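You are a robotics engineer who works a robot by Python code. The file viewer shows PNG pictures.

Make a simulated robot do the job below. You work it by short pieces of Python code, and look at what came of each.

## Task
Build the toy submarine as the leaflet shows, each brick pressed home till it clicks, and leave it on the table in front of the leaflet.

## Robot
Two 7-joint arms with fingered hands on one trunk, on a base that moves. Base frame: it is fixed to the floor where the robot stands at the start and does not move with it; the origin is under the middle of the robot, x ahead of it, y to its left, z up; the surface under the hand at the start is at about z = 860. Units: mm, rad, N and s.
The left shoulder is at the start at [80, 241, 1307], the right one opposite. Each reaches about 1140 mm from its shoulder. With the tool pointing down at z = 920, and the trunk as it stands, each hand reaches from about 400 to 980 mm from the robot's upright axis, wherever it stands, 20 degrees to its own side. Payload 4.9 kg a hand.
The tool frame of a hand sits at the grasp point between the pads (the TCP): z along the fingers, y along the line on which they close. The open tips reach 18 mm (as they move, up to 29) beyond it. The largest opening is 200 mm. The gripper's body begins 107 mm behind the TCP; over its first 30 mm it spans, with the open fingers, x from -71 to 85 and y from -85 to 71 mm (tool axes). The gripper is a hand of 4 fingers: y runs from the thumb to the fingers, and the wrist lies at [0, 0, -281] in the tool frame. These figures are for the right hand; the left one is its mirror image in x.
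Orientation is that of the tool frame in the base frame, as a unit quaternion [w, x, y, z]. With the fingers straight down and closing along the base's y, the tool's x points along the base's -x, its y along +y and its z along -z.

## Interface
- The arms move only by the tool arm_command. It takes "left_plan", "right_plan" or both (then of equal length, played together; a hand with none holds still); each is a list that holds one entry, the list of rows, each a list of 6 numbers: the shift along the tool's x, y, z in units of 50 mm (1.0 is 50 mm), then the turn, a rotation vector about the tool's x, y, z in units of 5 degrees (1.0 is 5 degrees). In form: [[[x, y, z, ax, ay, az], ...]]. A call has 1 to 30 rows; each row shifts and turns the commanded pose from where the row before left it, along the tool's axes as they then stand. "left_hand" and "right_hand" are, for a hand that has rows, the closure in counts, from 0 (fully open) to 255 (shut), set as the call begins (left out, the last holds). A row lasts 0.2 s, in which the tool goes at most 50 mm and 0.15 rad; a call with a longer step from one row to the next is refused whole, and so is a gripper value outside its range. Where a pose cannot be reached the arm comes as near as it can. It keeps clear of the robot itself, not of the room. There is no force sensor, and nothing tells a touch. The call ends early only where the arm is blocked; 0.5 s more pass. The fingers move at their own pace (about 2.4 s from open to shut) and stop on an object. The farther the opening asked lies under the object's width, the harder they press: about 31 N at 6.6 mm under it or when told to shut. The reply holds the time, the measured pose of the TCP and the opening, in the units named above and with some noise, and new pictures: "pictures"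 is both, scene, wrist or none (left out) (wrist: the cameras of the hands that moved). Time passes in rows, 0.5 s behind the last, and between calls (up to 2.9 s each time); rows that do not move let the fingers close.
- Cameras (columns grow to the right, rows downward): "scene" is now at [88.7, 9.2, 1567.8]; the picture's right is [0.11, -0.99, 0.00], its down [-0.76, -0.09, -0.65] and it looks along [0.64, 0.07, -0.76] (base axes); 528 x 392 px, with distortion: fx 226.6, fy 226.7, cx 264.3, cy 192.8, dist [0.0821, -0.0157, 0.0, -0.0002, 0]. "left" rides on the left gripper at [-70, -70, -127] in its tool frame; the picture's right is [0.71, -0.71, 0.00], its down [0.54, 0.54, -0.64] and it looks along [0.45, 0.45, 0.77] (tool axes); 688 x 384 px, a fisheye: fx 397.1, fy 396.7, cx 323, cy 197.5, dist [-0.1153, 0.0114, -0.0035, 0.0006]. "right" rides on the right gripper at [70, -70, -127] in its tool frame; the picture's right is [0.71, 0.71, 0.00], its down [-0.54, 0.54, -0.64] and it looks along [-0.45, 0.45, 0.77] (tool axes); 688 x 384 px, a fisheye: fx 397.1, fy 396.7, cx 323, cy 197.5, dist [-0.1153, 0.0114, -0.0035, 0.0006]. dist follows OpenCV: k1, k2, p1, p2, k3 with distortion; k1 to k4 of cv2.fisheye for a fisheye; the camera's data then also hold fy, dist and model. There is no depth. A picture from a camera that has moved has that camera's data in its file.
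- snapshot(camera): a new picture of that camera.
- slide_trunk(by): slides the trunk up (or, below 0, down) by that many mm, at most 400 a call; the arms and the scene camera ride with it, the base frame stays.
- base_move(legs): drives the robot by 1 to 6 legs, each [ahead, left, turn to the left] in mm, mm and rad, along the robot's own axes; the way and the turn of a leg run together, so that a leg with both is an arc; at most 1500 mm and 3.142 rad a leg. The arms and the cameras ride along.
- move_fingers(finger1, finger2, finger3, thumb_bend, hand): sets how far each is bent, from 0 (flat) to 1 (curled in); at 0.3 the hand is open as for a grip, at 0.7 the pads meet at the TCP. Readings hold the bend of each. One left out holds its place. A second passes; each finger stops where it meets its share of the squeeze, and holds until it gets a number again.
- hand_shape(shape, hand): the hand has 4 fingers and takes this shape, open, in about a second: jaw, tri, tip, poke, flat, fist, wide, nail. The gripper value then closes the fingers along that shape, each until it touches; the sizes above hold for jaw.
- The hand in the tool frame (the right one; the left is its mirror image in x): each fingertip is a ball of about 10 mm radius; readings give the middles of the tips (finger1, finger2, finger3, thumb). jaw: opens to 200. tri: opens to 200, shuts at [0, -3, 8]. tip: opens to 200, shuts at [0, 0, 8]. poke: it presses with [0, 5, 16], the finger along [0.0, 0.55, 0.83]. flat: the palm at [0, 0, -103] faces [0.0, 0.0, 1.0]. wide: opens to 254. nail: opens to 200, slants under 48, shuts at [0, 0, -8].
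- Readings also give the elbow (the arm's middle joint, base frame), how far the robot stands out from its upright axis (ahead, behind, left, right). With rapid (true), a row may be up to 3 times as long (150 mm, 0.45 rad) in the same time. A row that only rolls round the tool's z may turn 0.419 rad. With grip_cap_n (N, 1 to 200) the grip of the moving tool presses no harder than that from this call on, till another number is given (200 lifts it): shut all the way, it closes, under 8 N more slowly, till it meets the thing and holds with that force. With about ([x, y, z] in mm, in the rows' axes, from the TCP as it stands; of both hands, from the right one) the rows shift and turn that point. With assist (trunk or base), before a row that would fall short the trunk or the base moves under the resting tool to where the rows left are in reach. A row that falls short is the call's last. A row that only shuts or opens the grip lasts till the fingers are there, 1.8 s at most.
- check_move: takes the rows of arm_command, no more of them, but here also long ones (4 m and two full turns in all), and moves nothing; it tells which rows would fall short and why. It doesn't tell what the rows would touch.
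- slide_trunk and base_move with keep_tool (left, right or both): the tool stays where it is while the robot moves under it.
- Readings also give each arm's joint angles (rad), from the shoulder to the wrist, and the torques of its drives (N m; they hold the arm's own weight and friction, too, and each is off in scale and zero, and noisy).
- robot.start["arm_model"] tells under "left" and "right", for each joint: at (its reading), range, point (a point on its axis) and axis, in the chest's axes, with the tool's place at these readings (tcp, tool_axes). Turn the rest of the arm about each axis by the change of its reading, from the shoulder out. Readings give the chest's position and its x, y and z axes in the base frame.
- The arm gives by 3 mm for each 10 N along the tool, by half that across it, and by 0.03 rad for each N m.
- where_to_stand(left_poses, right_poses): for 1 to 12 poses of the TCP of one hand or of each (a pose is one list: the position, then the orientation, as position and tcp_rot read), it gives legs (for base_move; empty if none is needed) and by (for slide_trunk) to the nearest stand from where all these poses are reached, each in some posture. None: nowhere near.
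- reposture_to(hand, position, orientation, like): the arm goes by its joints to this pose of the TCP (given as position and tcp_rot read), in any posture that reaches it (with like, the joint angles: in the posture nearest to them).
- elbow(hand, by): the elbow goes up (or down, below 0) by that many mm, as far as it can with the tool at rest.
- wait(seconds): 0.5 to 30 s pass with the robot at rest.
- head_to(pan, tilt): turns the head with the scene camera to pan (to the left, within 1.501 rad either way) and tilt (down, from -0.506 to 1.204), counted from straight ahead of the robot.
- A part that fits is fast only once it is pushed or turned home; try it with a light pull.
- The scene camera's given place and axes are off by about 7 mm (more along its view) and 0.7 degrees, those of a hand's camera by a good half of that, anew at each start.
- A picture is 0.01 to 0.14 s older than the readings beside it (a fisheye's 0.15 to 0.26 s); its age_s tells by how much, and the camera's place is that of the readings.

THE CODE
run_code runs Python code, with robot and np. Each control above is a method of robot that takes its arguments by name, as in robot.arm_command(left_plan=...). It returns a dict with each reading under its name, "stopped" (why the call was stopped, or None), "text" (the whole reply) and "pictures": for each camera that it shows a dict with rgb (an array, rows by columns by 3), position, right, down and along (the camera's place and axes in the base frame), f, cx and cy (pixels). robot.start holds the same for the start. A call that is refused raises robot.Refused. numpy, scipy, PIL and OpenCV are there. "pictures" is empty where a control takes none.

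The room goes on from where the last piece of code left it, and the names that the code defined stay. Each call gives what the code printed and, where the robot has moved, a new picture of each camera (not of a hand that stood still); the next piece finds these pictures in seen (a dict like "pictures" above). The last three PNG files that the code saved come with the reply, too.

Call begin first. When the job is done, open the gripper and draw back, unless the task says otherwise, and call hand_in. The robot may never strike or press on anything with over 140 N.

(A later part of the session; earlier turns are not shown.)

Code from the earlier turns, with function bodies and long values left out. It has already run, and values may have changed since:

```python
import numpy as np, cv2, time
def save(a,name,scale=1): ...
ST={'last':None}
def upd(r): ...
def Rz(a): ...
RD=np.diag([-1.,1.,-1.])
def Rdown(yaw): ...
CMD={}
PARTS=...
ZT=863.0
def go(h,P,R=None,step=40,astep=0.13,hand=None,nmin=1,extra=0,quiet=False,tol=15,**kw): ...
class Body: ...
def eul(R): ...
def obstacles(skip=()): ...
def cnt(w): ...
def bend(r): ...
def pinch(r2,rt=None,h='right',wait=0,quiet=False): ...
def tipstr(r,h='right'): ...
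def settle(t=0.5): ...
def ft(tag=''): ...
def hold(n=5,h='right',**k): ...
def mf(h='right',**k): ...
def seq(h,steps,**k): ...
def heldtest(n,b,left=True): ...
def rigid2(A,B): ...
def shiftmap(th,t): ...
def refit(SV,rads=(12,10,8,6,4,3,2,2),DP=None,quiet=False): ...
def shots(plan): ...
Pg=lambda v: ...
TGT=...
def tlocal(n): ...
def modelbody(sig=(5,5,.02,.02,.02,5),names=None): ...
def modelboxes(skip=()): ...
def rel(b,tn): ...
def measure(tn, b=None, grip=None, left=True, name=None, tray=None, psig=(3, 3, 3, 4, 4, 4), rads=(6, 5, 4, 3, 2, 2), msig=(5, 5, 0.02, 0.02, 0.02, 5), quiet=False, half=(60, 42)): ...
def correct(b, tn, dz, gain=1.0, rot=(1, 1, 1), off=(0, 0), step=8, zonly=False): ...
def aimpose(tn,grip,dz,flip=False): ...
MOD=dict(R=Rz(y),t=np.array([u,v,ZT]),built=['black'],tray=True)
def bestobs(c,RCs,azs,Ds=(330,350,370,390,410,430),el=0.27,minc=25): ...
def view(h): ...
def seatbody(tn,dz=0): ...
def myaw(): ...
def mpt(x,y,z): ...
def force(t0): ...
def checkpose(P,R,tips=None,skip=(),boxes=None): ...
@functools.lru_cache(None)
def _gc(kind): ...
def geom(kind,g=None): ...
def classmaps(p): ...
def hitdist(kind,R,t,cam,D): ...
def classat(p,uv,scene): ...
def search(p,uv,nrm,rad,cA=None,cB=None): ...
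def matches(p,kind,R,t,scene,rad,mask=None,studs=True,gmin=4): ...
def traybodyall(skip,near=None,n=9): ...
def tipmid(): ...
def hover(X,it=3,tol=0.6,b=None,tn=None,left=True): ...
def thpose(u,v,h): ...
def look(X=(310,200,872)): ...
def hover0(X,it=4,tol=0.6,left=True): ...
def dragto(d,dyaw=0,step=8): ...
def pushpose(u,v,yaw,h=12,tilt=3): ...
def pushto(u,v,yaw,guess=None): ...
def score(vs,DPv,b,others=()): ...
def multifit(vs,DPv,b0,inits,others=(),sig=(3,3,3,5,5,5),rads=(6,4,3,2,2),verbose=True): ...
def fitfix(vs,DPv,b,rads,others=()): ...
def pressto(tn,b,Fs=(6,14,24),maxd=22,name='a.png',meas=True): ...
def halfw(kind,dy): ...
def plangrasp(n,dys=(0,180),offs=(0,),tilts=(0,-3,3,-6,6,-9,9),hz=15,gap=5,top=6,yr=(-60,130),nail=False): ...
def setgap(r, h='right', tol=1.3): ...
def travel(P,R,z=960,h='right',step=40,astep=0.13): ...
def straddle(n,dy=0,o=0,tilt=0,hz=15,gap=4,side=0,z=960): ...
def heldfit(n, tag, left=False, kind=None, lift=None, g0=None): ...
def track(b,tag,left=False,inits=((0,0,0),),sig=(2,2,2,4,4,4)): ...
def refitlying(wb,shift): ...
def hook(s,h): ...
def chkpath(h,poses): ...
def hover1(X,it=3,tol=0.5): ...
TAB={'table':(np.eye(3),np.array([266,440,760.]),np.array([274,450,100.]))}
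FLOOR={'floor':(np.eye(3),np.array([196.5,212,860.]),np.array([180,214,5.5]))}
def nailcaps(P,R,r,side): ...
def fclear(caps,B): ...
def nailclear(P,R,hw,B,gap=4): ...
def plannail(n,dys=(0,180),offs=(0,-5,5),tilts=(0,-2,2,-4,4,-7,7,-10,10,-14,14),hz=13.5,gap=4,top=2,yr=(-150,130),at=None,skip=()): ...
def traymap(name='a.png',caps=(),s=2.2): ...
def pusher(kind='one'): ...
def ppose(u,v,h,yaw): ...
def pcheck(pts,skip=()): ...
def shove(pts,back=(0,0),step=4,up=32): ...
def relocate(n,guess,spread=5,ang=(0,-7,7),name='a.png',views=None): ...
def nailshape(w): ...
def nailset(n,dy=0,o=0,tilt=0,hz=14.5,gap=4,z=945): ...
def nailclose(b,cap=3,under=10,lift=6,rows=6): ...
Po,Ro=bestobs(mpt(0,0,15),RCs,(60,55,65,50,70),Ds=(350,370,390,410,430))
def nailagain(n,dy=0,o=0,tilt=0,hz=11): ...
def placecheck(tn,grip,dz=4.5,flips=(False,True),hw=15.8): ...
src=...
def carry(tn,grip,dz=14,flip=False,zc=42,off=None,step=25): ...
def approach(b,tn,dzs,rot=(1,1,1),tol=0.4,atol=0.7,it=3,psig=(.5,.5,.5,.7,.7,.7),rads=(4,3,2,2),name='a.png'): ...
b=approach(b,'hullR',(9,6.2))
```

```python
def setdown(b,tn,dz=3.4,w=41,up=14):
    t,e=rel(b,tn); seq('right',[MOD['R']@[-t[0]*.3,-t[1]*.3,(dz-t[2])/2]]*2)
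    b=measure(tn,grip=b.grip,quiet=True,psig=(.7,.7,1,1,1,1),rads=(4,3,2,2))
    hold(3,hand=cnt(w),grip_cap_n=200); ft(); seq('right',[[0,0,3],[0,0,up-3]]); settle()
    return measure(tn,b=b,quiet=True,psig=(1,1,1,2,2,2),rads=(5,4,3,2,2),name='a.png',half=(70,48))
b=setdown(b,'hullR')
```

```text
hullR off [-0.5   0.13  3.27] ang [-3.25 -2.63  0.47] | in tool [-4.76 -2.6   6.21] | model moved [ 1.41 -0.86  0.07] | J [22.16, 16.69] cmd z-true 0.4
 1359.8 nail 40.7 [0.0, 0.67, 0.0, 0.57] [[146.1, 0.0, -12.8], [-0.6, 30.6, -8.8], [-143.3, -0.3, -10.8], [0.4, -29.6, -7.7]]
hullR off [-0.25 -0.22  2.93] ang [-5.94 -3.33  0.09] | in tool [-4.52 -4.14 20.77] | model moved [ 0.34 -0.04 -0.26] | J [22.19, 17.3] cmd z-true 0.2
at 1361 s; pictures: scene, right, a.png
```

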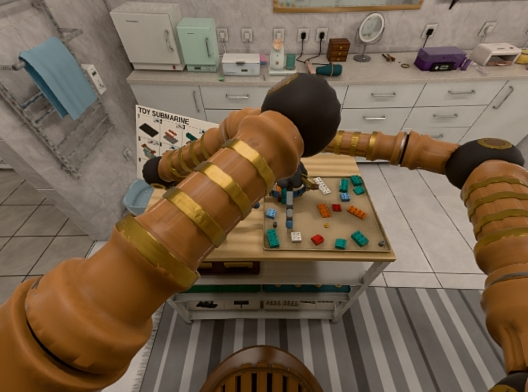

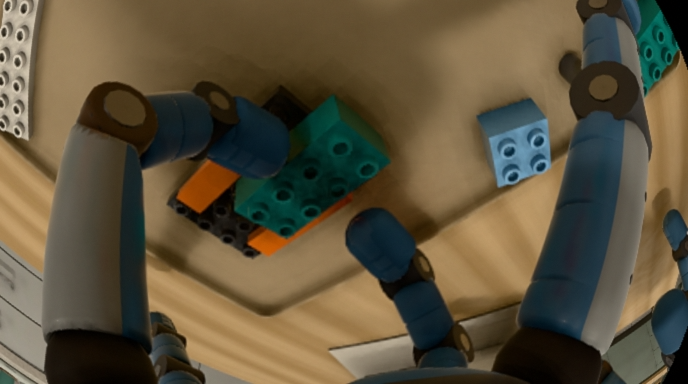

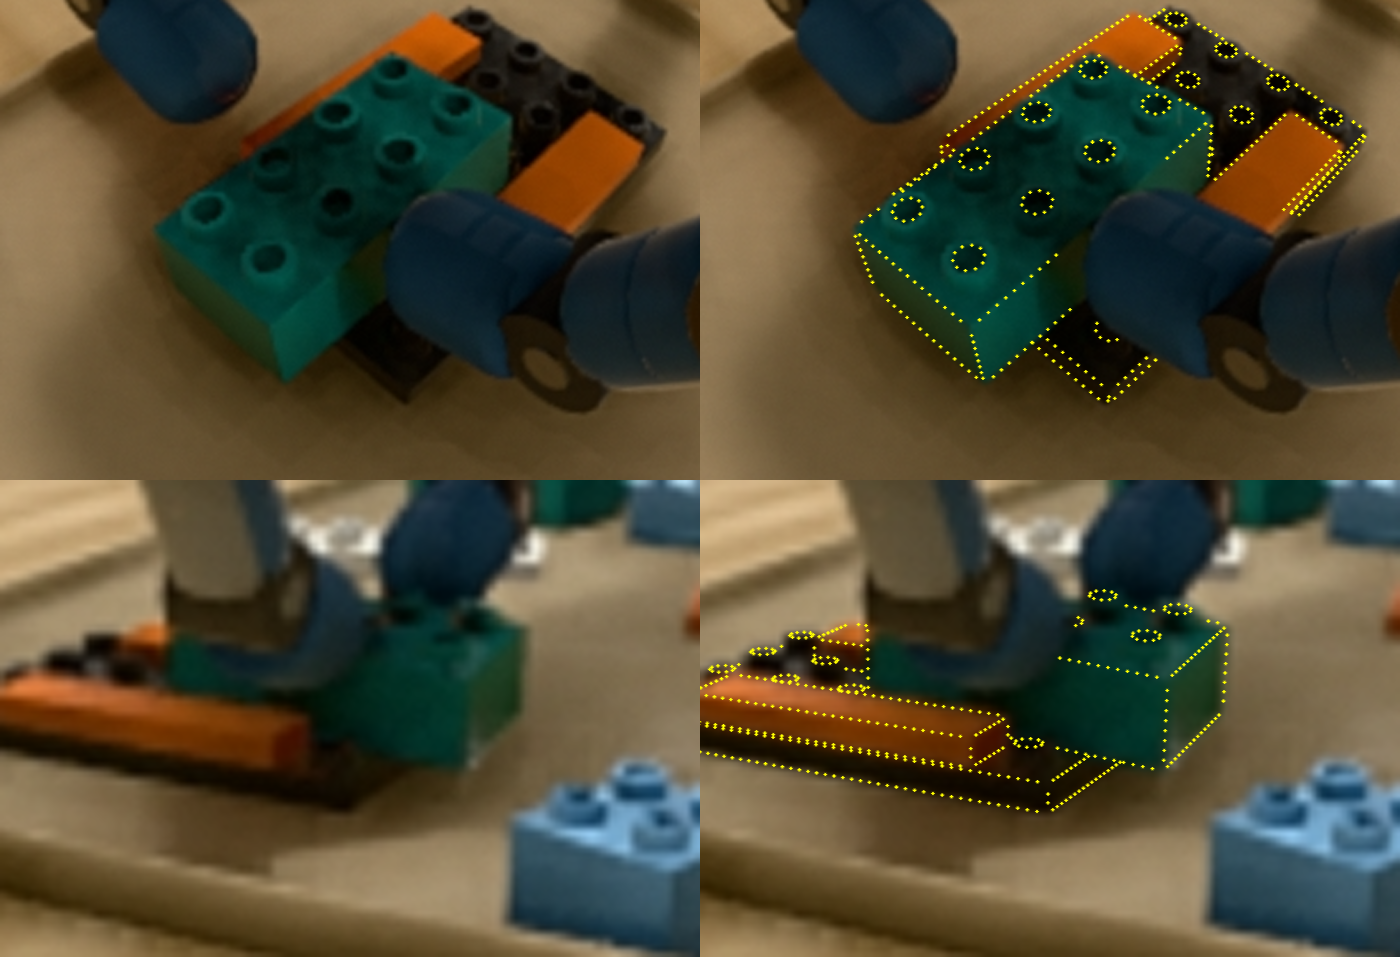

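```python
def pressprep(tn,b,x,y=0,yaw=0,r=9.5,top=None):
    k,_,_,z,_=TGT[tn]; top=z+geom(k)['h']+(4.45 if geom(k)['studs'] else 0) if top is None else top
    if CMD['right'][0][2]<mpt(0,0,top)[2]+45: go('right',CMD['right'][0]*[1,1,0]+[0,0,mpt(0,0,top)[2]+50],quiet=True,step=25)
    hold(1,grip_cap_n=200); upd(robot.hand_shape(shape='tip',hand='right')); ST['slant']=False
    mf(finger1=0,finger3=0,finger2=bend(r),thumb_bend=bend(r)); settle(1.5); ST['push']=r; print(tipstr(ST['last']))
    R=Rdown(myaw()+yaw); go('right',mpt(x,y,top+30)+[0,0,8]+ST['off'],R,quiet=True); settle()
    b=measure(tn,b=b,quiet=True,psig=(.5,.5,1,2,2,1),rads=(4,3,2,2))
    return hover((x,y,top+4.5+10.7+2),b=b,tn=tn)
b=pressprep('hullR',b,-24)
b=pressto('hullR',b,Fs=(4,10,18))
```

```text
[0.0, 0.7, 0.0, 0.7] f2 [-0.3, 10.7, 8.3] th [-0.1, -10.4, 8.2]
hullR off [ 0.1  -0.38  2.85] ang [-6.52 -3.28  0.07] | in tool [ 6.49 -0.21 57.64] | model moved [-0.28 -0.09 -0.16] | J [23.81, 17.43] cmd z-true 0.9
hullR off [-0.01 -0.34  2.8 ] ang [-6.5  -3.32  0.22] | in tool [ 8.17  0.51 47.04] | model moved [ 0.2  -0.09 -0.05] | J [23.42, 17.39] cmd z-true 0.2
hullR off [ 0.06 -0.36  2.84] ang [-6.69 -3.28  0.29] | in tool [ 8.35 -0.2  46.64] | model moved [-0.1   0.1   0.02] | J [23.55, 17.48] cmd z-true -0.0
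tips at [-23.52   0.08  47.66]
hullR off [ 0.06 -0.37  2.86] ang [-6.78 -3.36  0.26] | in tool [ 9.37 -0.45 41.74] | model moved [-0.05 -0.02 -0.04] | J [22.77, 16.26] cmd z-true -0.0
   down 4.9 F 4.1 [ 0.1  -0.78 -1.22 -0.4  -0.11 -0.13  0.02]
hullR off [ 0.04 -0.49  2.47] ang [-5.38 -2.07  0.02] | in tool [ 9.88 -0.8  41.18] | model moved [ 0.15 -0.02  0.04] | J [21.64, 14.08] cmd z-true -0.9
   down 6.7 F 11.3 [ 1.14 -1.91 -3.4  -1.07 -0.36 -0.59 -0.04]
hullR off [ 0.15 -0.91  0.94] ang [-1.98 -1.13 -0.53] | in tool [ 9.67  0.15 40.07] | model moved [-0.12  0.76 -0.32] | J [19.2, 11.91] cmd z-true -3.2
   down 11.6 F 18.6 [-0.53 -4.35 -5.57  0.28  0.32  0.05  0.02]
at 1375 s; pictures: scene, right, a.png
```

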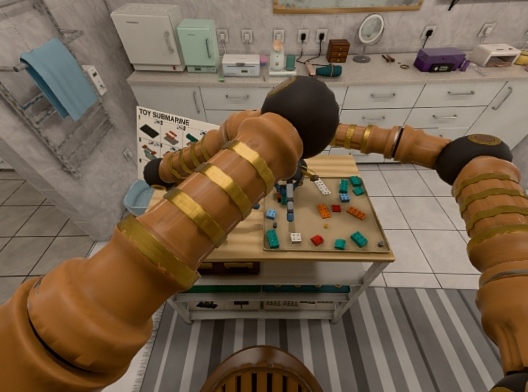

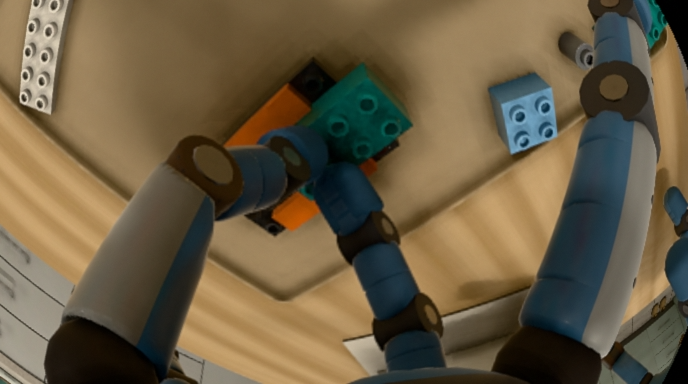

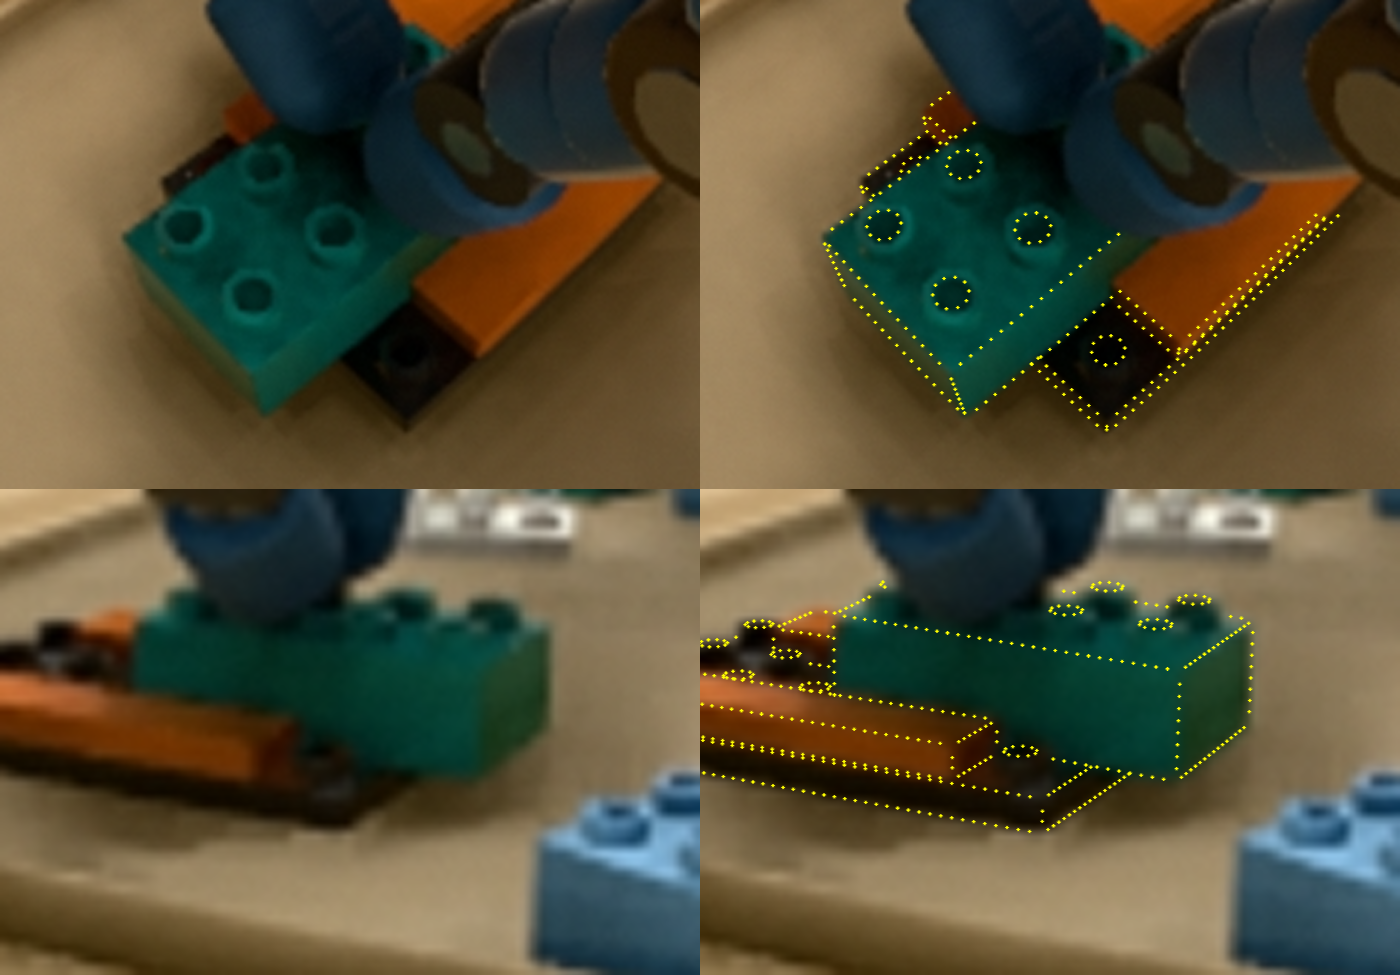

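```python
b=pressto('hullR',b,Fs=(8,16))
def liftcheck(tn,b,up=30):
    seq('right',[[0,0,4],[0,0,5],[0,0,6],[0,0,up-15]]); settle()
    return measure(tn,b=b,quiet=True,psig=(.5,.5,1,2,2,1),rads=(4,3,2,2),name='a.png',half=(70,48))
b=liftcheck('hullR',b,40)
```

```text
hullR off [-0.02 -0.55  0.38] ang [-0.68 -0.44 -0.46] | in tool [ 9.57 -0.5  40.43] | model moved [ 0.09  0.01 -0.01] | J [18.17, 9.47] cmd z-true -5.4
   down 2.4 F 8.1 [ 1.66 -1.03 -2.44 -1.93 -0.6  -0.63 -0.08]
hullR off [ 0.01 -0.57  0.46] ang [-0.68 -0.43 -0.58] | in tool [ 9.59  5.92 39.53] | model moved [0.02 0.79 0.11] | J [12.87, 7.07] cmd z-true -9.5
   down 7.3 F 16.1 [-3.97 -6.33 -4.84  0.7   0.73  2.34 -0.06]
hullR off [ 0.51 -4.69 -0.33] ang [ 0.07 -0.87 -0.08] | in tool [ 6.79 -0.26 70.43] | model moved [-0.    3.84 -0.68] | J [22.96, 17.33] cmd z-true 0.5
at 1381 s; pictures: scene, right, a.png
```

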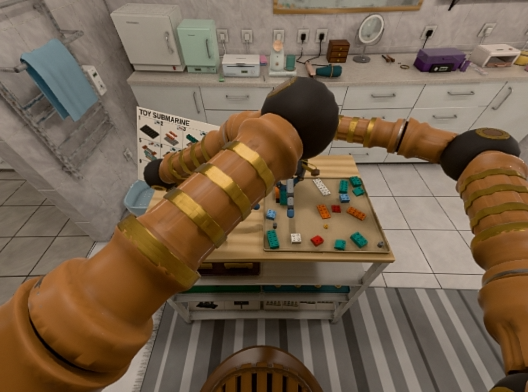

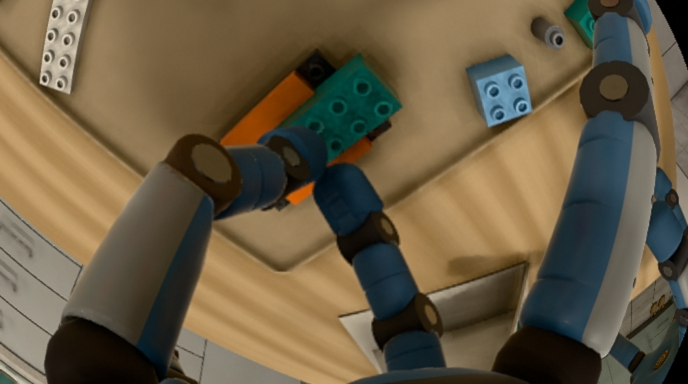

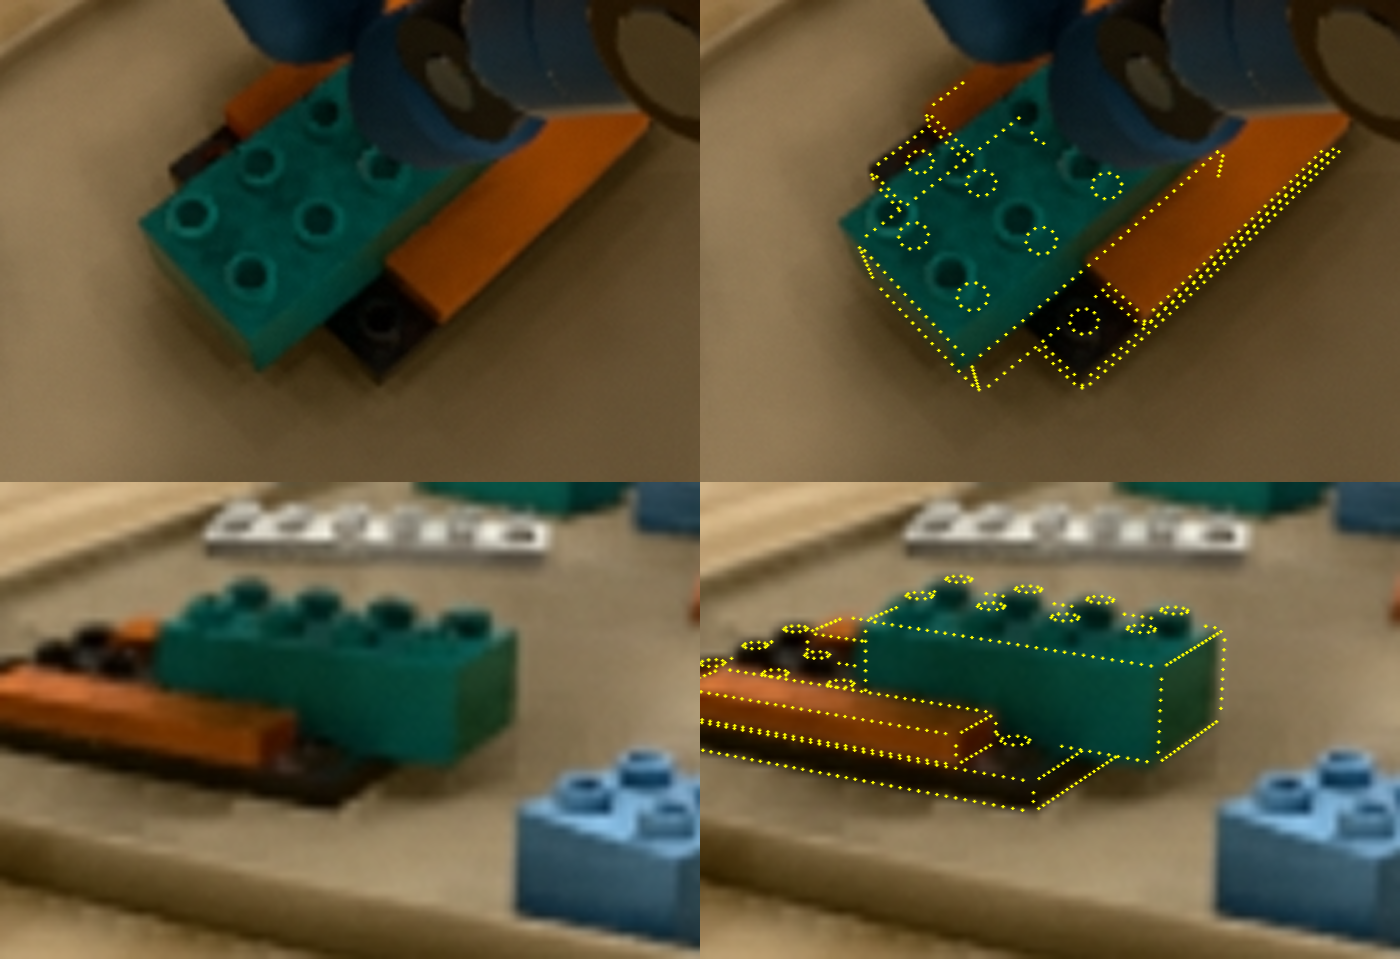

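```python
s=open('h16.py').read()
i=s.index('def measure('); j=s.index('def correct(')
m=s[i:j].replace("elif b is not None: b=Body(b.parts,b.R,b.t,psig,tn)","elif b is not None: D=M.R@MOD['R'].T; b=Body(b.parts,D@b.R,M.t+D@(b.t-MOD['t']),psig,tn)")
open('h27.py','w').write(m); exec(m)
b=measure('hullR',b=seatbody('hullR',0.3),quiet=False,psig=(1,1,1,2,2,1),rads=(4,3,2,2),name='a.png',half=(70,48)); print(ST['m']['DP'],MOD['t'],myaw())
```

```text
fit {('r0', 'hullR'): (133, 0.27), ('r0', 'model'): (72, 0.2), ('r0', 'tray'): (384, 0.19), ('l1', 'hullR'): (147, 0.31), ('l1', 'model'): (277, 0.3), ('l1', 'tray'): (532, 0.36)}
hullR off [-0.05 -0.1   0.04] ang [ 0.01 -0.01 -0.17] | in tool [ 7.19  5.35 70.08] | model moved [0.   1.05 0.2 ] | J [22.96, 17.33] cmd z-true 0.4
[[ 0.84  0.48 -0.07 -0.    0.03 -0.04]
 [ 0.18  0.62  0.11 -0.14 -0.12  0.05]] [281.31 345.53 865.49] 0.3400230945262194
at 1381 s; pictures: a.png
```

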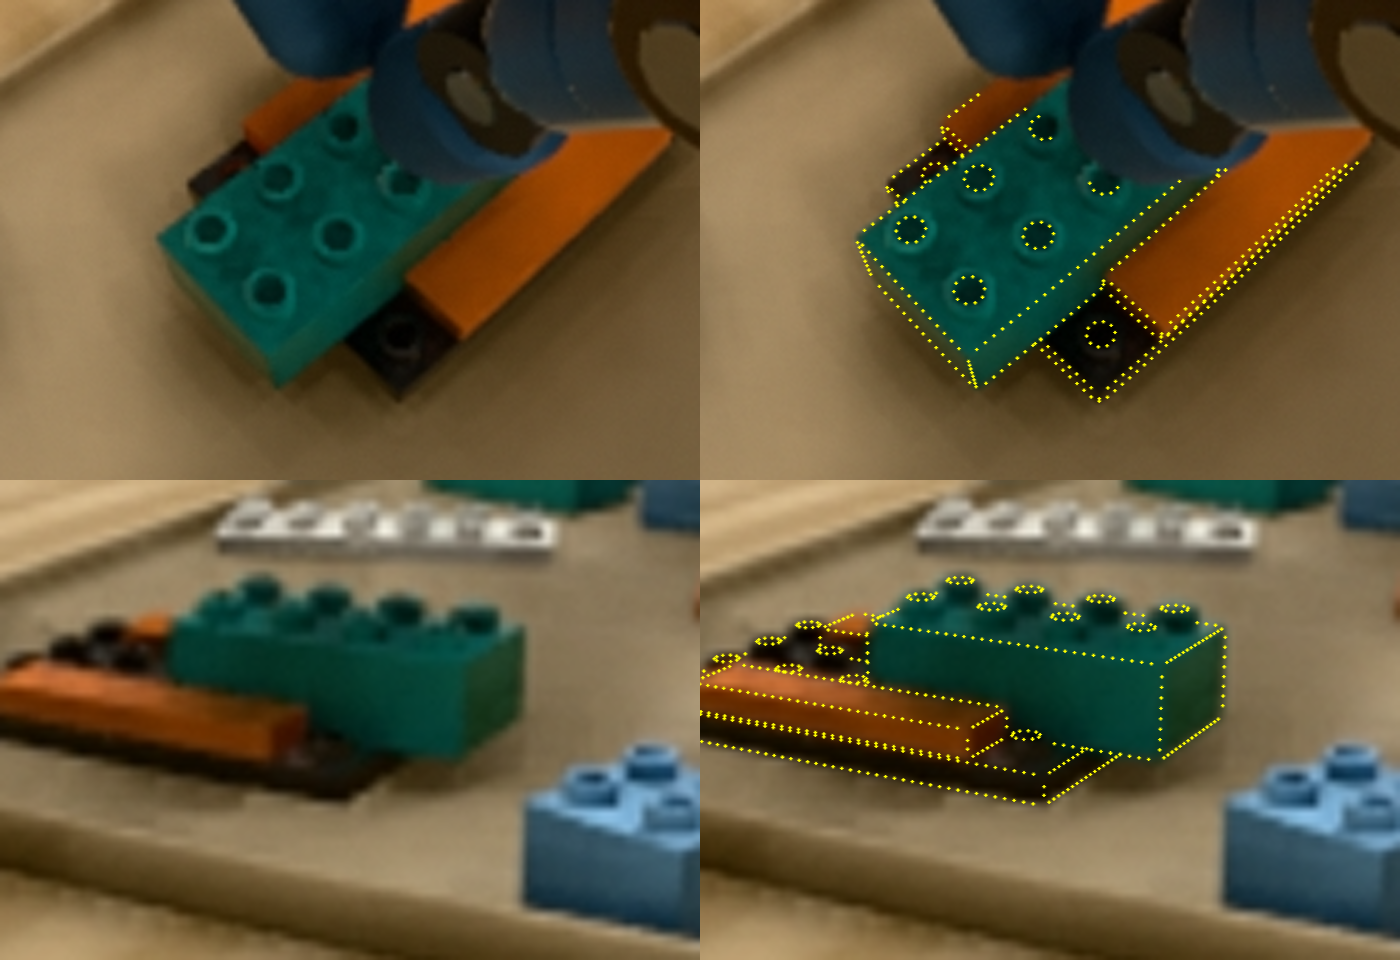

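```python
MOD['built'].append('hullR')
seq('right',[[0,0,20]]); go('left',Po+[20,130,15],quiet=True)
pinch(11.5,11.5,wait=1); ST['push']=11.5
pts=[(35.5,312,17,1),(70,311,15,-2),(108,308,15,-6)]; pcheck(pts,['white'])
shove(pts,back=(-3,0),step=5); go('right',CMD['right'][0]+[8,22,12],quiet=True); settle()
relocate('white',(133,305.5,-5),spread=4)
c=np.array(PARTS['t24A'][1:3]); y0=PARTS['t24A'][3]; s0=c+Rz(y0)[:2,:2]@[0,29]; print(s0)
pts=[(*s0,21,y0-90)]; p=s0.copy()
for i in range(4):
    a=y0-6*(i+.5); p=p+Rz(a)[:2,:2]@[0,-11.5]; pts.append((*p,21 if i<1 else 17,y0-90-6*(i+1)))
pcheck(pts,['t24A'])
```

```text
pinch 11.5 11.5 [0.0, 0.69, 0.0, 0.69] f2 [0.3, 11.9, 8.3] th [0.2, -12.5, 7.7] [1.16, 23.36, 17.79, -1.35]
(35.5, 312, 17, 1) [(99, ''), (0.6, 'white'), (25.1, 'MhullR'), (0.8, 'white')] left 222
(70, 311, 15, -2) [(76.1, 'rimN'), (31.2, 't24A'), (16.2, 'MhullR'), (17.3, 'rslope')] left 208
(108, 308, 15, -6) [(47.9, 'rimN'), (31.6, 'greyA'), (26.4, 'MtileR'), (37.6, 'rslope')] left 201
servo 1 true-P [ 0.67 -0.59 -0.07] [0.98, 17.39, 15.39, 1.21] misfit {'rplate': 1.1, 'yellow': 0.7}
servo 1 true-P [ 0.22  1.14 -1.36] [1.21, 17.27, 15.25, 2.15] misfit {'yellow': 0.7, 'wplate': 2.5}
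white score 37 [133.8  307.84  -6.09] misfit {}
[ 53.8  422.94]
(np.float64(53.79822475754483), np.float64(422.93742029267713), 21, np.float64(-77.44719884686637)) [(99, ''), (1.1, 'rimL'), (26.6, 'rslope'), (2.6, 'rimL')] left 111
(np.float64(55.70672394473934), np.float64(411.5968898442158), 21, np.float64(-83.44719884686637)) [(99, ''), (6.0, 'rimL'), (16.1, 'rslope'), (8.8, 'rimL')] left 106
(np.float64(56.41935995327914), np.float64(400.1189915209454), 17, np.float64(-89.44719884686637)) [(96.1, 'rimL'), (15.1, 'rimL'), (10.8, 'rslope'), (12.2, 'rimN')] left 105
(np.float64(55.928324993926), np.float64(388.6294795788004), 17, np.float64(-95.44719884686637)) [(86.8, 'rimL'), (20.0, 'greyA'), (10.8, 'rslope'), (11.9, 'rimN')] left 101
(np.float64(54.23899894845026), np.float64(377.2542355149538), 17, np.float64(-101.44719884686637)) [(76.6, 'rimL'), (22.4, 'greyA'), (18.1, 'rslope'), (10.8, 'rimN')] left 100
at 1398 s; pictures: scene, right, left, a.png
```

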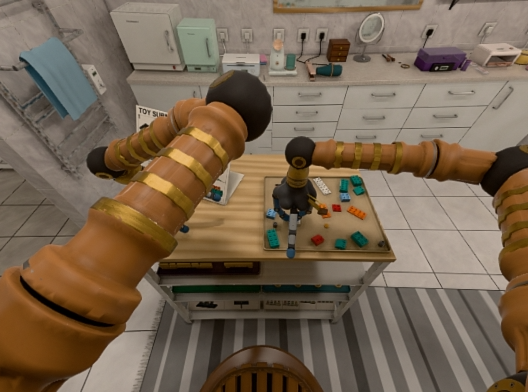

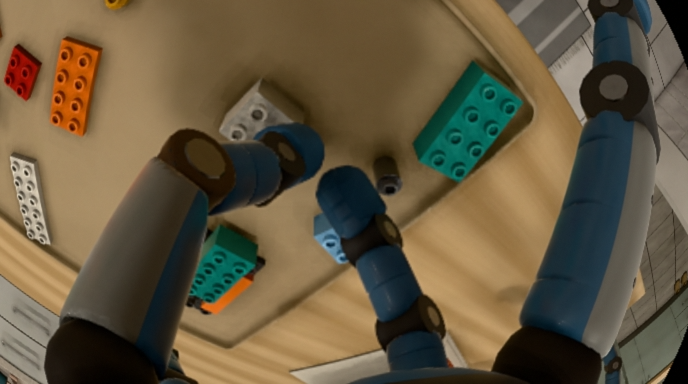

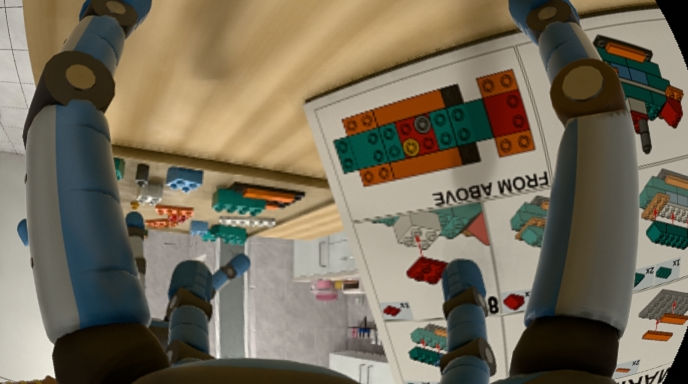

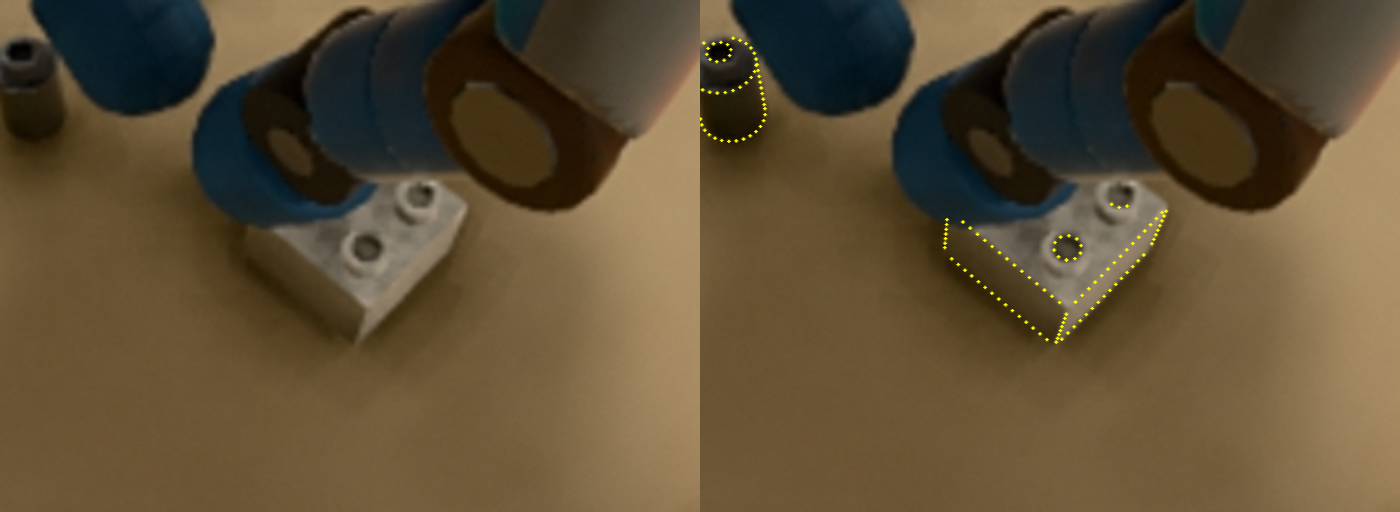

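```python
s0=c+Rz(y0)[:2,:2]@[5,29]
pts=[(*s0,21.5,y0-90)]; p=s0.copy()
for i in range(4):
    a=y0-5*(i+.5); p=p+Rz(a+13)[:2,:2]@[0,-12]; pts.append((*p,21.5 if i<1 else 17,y0-90-5*(i+1)))
print(np.array(pts))
shove(pts,back=(0,3),step=4); go('right',[60,362,915],Rdown(-20),quiet=True); setgap(34)
relocate('t24A',(64,354,-7),spread=5); plannail('t24A',hz=10.5,tilts=(0,-2,-3,-4))
```

```text
[[ 58.68 424.02  21.5  -77.45]
 [ 63.38 412.98  21.5  -82.45]
 [ 67.1  401.57  17.   -87.45]
 [ 69.81 389.88  17.   -92.45]
 [ 71.49 378.    17.   -97.45]]
servo 1 true-P [0.09 0.68 0.21] [1.37, 18.15, 16.13, 1.89] misfit {}
servo 1 true-P [-0.41 -0.32  0.19] [1.23, 18.41, 16.4, 2.65] misfit {}
gap [0.0, 0.6, 0.0, 0.6] f2 [0.3, 33.6, 8.2] th [-0.7, -34.1, 8.1]
t24A score 82 [ 62.24 352.61  -7.56] misfit {'yellow': 0.8}
t24A (3.2, 0, -8, -5, -3, [(63.8, 'rimN'), (9.3, 'rimL'), (5.5, 'MhullR'), (19.7, 'rimN')], (47.5, 1.4))
t24A (3.1, 0, -8, -5, -4, [(63.4, 'rimN'), (9.2, 'rimL'), (5.7, 'MhullR'), (19.5, 'rimN')], (46.7, 3.7))
at 1416 s; pictures: scene, right, a.png
```

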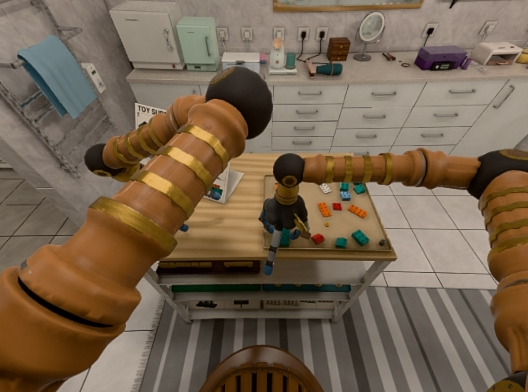

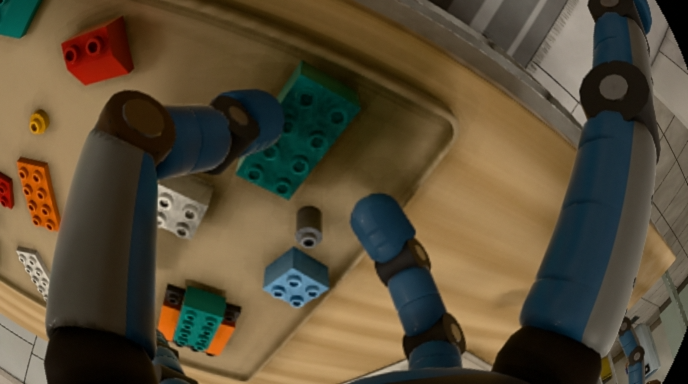

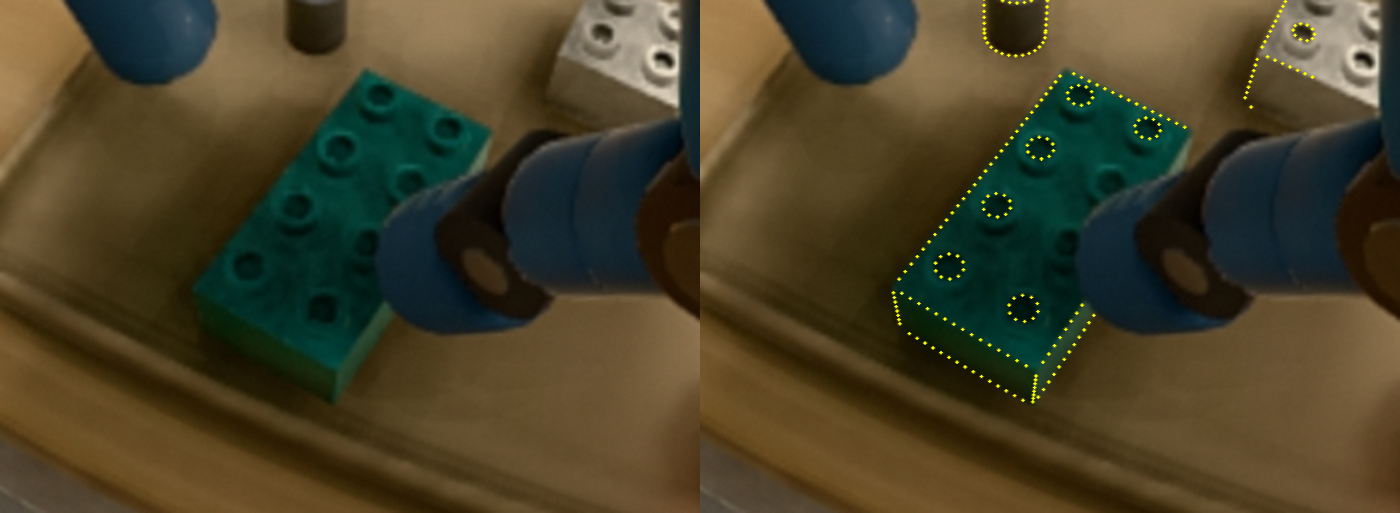

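```python
IM=[]; b=nailset('t24A',0,-3,-3,hz=10.5); b=nailclose(b,cap=5,under=12)
seq('right',[[0,0,3]]); settle(1); b=track(b,'wait'); save(np.vstack([np.hstack(IM[:2]),np.hstack(IM[2:])]),'a.png',1.1)
```

```text
fit {('r0', 't24A'): (147, 0.22), ('r0', 'tray'): (567, 0.26)}
t24A at [ 62.21 352.52 865.5 ] [-0.   -0.   -7.63] moved [-0.04 -0.09 -0.07] | hand -cmd [-1.29  3.4  -0.99] dp [-2.13  0.51  0.74 -0.1   0.01 -0.02]
servo 1 true-P [ 0.1  -0.06  0.27] [1.41, 17.41, 15.7, 1.42] misfit {'yellow': 0.7}
servo 2 true-P [ 0.13  0.45 -0.35] [1.25, 17.93, 15.31, 2.33] misfit {}
open t 1431.6 sc 66 z 0.1 in tool [-2.43 -0.21  2.34] rot 0 tips [30.2 -8.7] [-29.8  -8.2] ball h 10.7 J [17.93, 15.31]
pinch t 1434.0 sc 55 z -0.2 in tool [-2.51 -0.65  4.12] rot [-0.36  0.03 -0.08] tips [22.6 -8.5] [-22.7  -8.2] ball h 12.1 J [16.94, 13.11]
 1434.0 nail 25.7 [0.15, 0.71, 0.22, 0.6] [[130.1, -0.3, -1.1], [-1.3, 22.6, -8.5], [-121.2, 0.2, 3.0], [0.5, -22.7, -8.2]]
up t 1434.7 sc 56 z 0.7 in tool [-2.69 -0.87  5.87] rot [ 0.19  0.13 -0.14] tips [21.9 -8. ] [-22.7  -8.2] ball h 14.4 J [17.83, 15.69]
wait t 1436.4 sc 63 z 6.0 in tool [-2.7  -0.8   5.93] rot [ 0.53  0.21 -0.11] tips [21.9 -8. ] [-22.7  -8.2] ball h 19.9 J [17.72, 15.61]
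at 1436 s; pictures: scene, right, a.png
```

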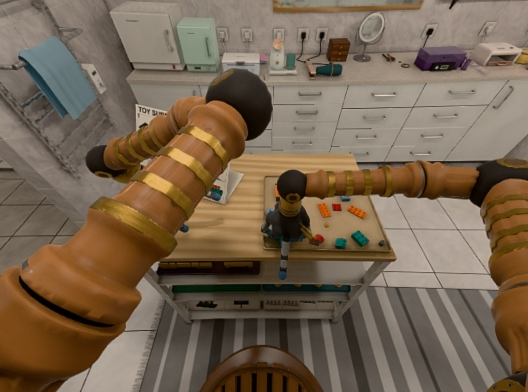

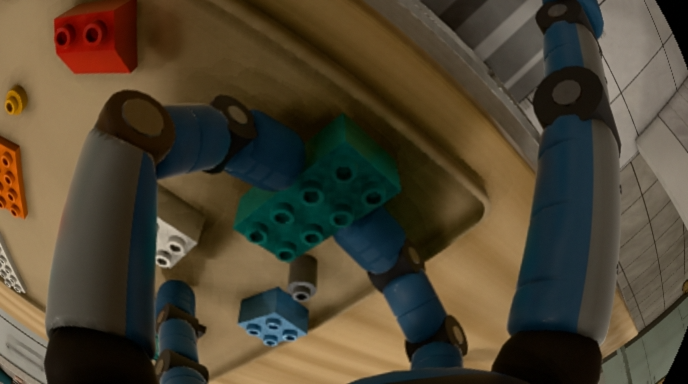

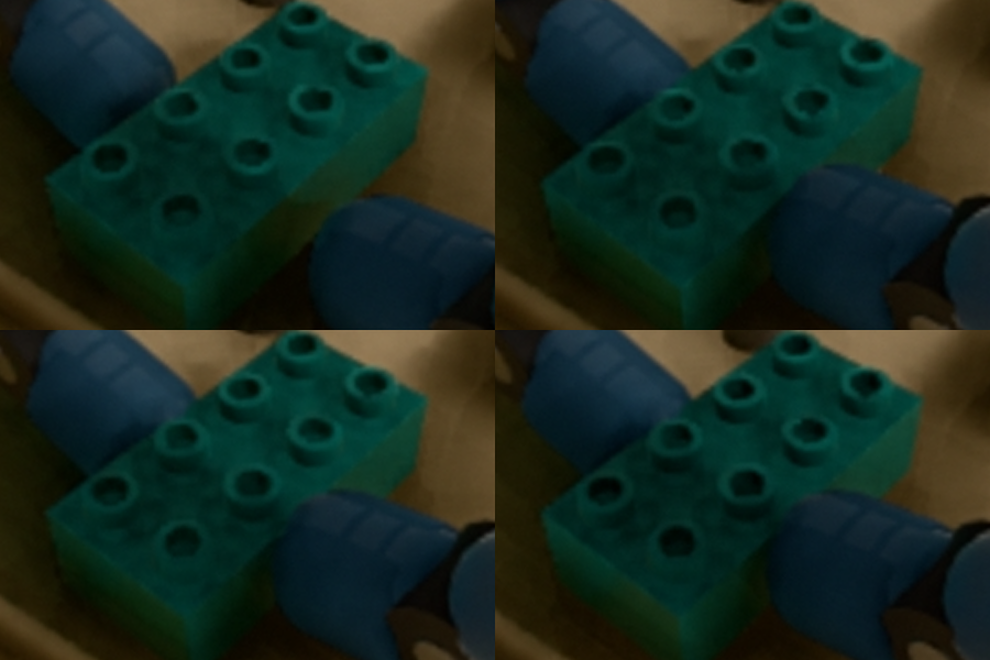

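```python
del PARTS['t24A']
def sideback(n=3):
    for i in range(n): mf(finger1=0,finger3=0); settle(1)
    ft()
seq('right',[[0,0,5]]); sideback(); b=track(b,'side'); placecheck('hullF',b.grip,flips=(False,))
src='''
def carry(tn,grip,dz=14,flip=False,zc=42,off=None,step=25,xy=(0,0),obs=None):
    P,R=aimpose(tn,grip,dz,flip); P=P+MOD['R']@[xy[0],xy[1],0]; off=ST.get('off',np.array([-1,-1,1.])) if off is None else off
    z=max(ZT+zc+grip[0][2],P[2]+10)+off[2]; P0=CMD['right'][0]
    if P0[2]<z-1: go('right',[P0[0],P0[1],z],step=15,quiet=True)
    go('right',[P[0]+off[0],P[1]+off[1],z],R,step=step,astep=.1,quiet=True)
    if obs is not None: go('left',*obs,quiet=True)
    go('right',P+off,R,step=10,quiet=True); settle()
    b=measure(tn,grip=grip,quiet=True,psig=(1,1,1,1.5,1.5,1.5),rads=(4,3,2,2),name='a.png',half=(70,48)); ST['off']=CMD['right'][0]-ST['m']['P']; return b
def approach(b,tn,dzs,rot=(1,1,1),tol=0.4,atol=0.7,it=3,psig=(.5,.5,.5,.7,.7,.7),rads=(4,3,2,2),name='a.png'):
    for dz in dzs:
        dz,ox,oy=(dz,0,0) if np.isscalar(dz) else dz
        for i in range(it):
            t,e=rel(b,tn); t=t-[ox,oy,0]
            if i and np.abs(t[:2]).max()<tol and abs(t[2]-dz)<0.8 and np.abs(e*rot).max()<atol: break
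            correct(b,tn,dz,gain=1.0 if (i==0 and np.abs(t[:2]).max()>1) or abs(t[2]-dz)>1.5 else .6,rot=np.array(rot)*(1 if np.abs(e).max()>.8 else .5),step=4,off=(ox,oy)); settle()
            b=measure(tn,grip=b.grip,quiet=True,psig=psig,rads=rads,name=name,half=(70,48))
    return b
'''
open('h26.py','w').write(src); exec(src)
b=carry('hullF',b.grip,dz=26,zc=48,xy=(4,0),obs=(Po,Ro)); b=approach(b,'hullF',((9,2,0),(7.6,.3,0)))
```

```text
1442.5 fingers 117.4 [0.15, 0.71, 0.13, 0.6] [[130.8, 0.3, -1.5], [-0.3, 21.9, -8.0], [-135.2, 0.1, -6.5], [0.5, -22.7, -8.2]]
side t 1442.5 sc 76 z 10.7 in tool [-2.65 -0.84  5.88] rot [ 0.59  0.3  -0.15] tips [21.9 -8. ] [-22.7  -8.2] ball h 24.5 J [17.81, 15.52]
hullF False [ 0.58 -3.36  0.51] [[(-0.0, 'floor'), (1.5, 'MtileL'), (20.8, 'table'), (1.1, 'MtileR')], [(7.9, 'floor'), (1.6, 'MtileL'), (29.8, 'table'), (1.0, 'MtileR')]]
hullF off [ 3.87 -0.44 24.72] ang [-0.39 -0.23  0.49] | in tool [-2.56 -1.    5.74] | model moved [ 0.03 -0.02 -0.03] | J [25.02, 17.08] cmd z-true 1.2
hullF off [ 1.5  -0.03  8.64] ang [ 0.12 -0.13  0.13] | in tool [-2.6  -0.99  5.73] | model moved [ 0.17 -0.19 -0.08] | J [24.3, 17.08] cmd z-true 1.5
hullF off [2.55 0.12 9.72] ang [ 0.08 -0.09  0.14] | in tool [-2.58 -1.    5.7 ] | model moved [-0.15  0.15  0.05] | J [24.8, 17.12] cmd z-true 0.7
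hullF off [2.64 0.76 8.53] ang [ 0.12 -0.19  0.09] | in tool [-2.63 -0.98  5.74] | model moved [ 0.05 -0.06 -0.01] | J [24.71, 16.89] cmd z-true 1.4
hullF off [-0.07 -0.72  7.91] ang [-0.11 -0.2   0.12] | in tool [-2.62 -1.1   5.75] | model moved [-0.44  0.12  0.12] | J [24.68, 16.96] cmd z-true 1.1
hullF off [ 0.85 -0.18  7.42] ang [-0.04  0.15 -0.11] | in tool [-2.73 -0.93  5.93] | model moved [ 0.01 -0.02  0.02] | J [24.74, 16.92] cmd z-true 1.2
hullF off [ 0.02 -0.39  7.08] ang [-0.12  0.09  0.01] | in tool [-2.83 -0.96  6.01] | model moved [ 0.08 -0.05 -0.03] | J [24.68, 16.97] cmd z-true 1.6
at 1456 s; pictures: scene, right, left, a.png
```

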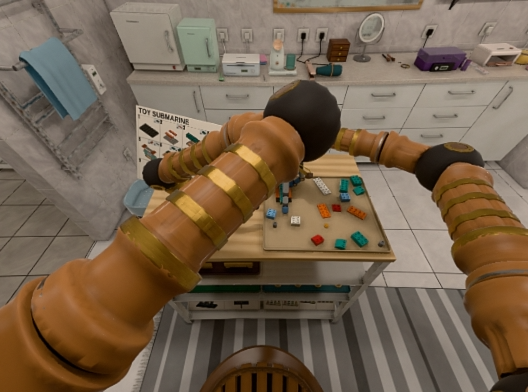

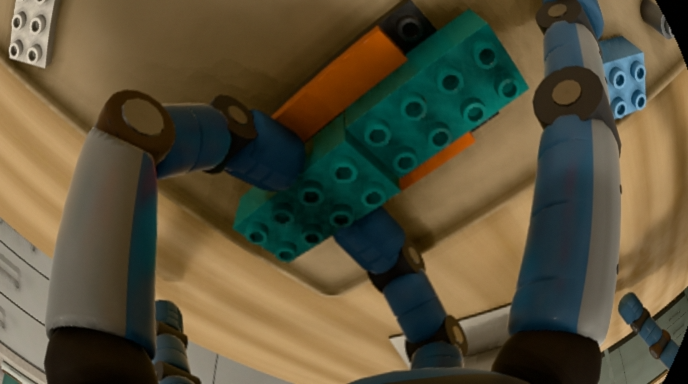

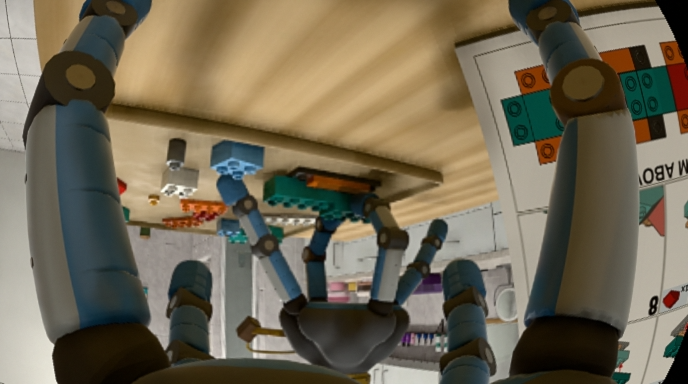

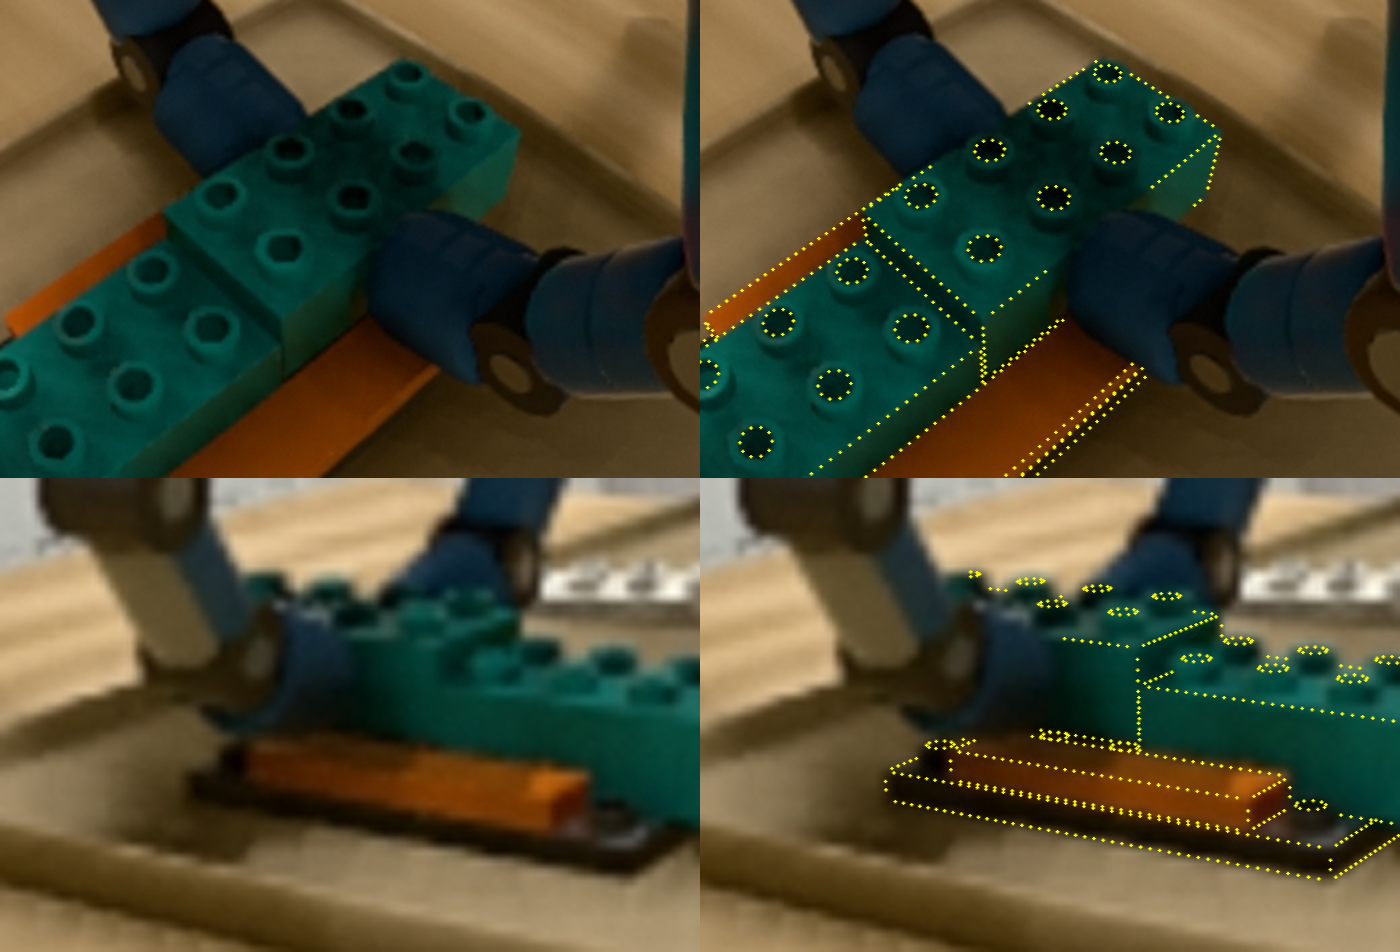

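```python
seq('right',[MOD['R']@[0.1,0.35,-.3],[0,0,-1.3]]); settle(); b=measure('hullF',grip=b.grip,quiet=True,psig=(.5,.5,.5,1,1,1),rads=(4,3,2,2))
b=setdown(b,'hullF',dz=3.5)
```

```text
hullF off [ 0.09 -0.1   6.53] ang [-0.21  0.11  0.05] | in tool [-2.76 -1.02  5.9 ] | model moved [-0.03 -0.01 -0.01] | J [24.69, 16.9] cmd z-true 0.7
hullF off [ 0.03 -0.07  3.91] ang [ 0.16  0.16 -0.12] | in tool [-2.59 -1.04  5.67] | model moved [0.1  0.33 0.1 ] | J [24.69, 16.36] cmd z-true 0.5
 1459.8 nail 41.6 [0.0, 0.67, 0.0, 0.57] [[145.3, -0.4, -12.3], [0.6, 30.1, -7.8], [-142.3, -0.4, -10.1], [-0.4, -31.2, -8.0]]
hullF off [-0.05 -0.09  3.27] ang [-0.54  0.23 -0.12] | in tool [-2.17 -1.04 19.35] | model moved [-0.22  0.02  0.13] | J [24.35, 17.12] cmd z-true 1.4
at 1461 s; pictures: scene, right, a.png
```

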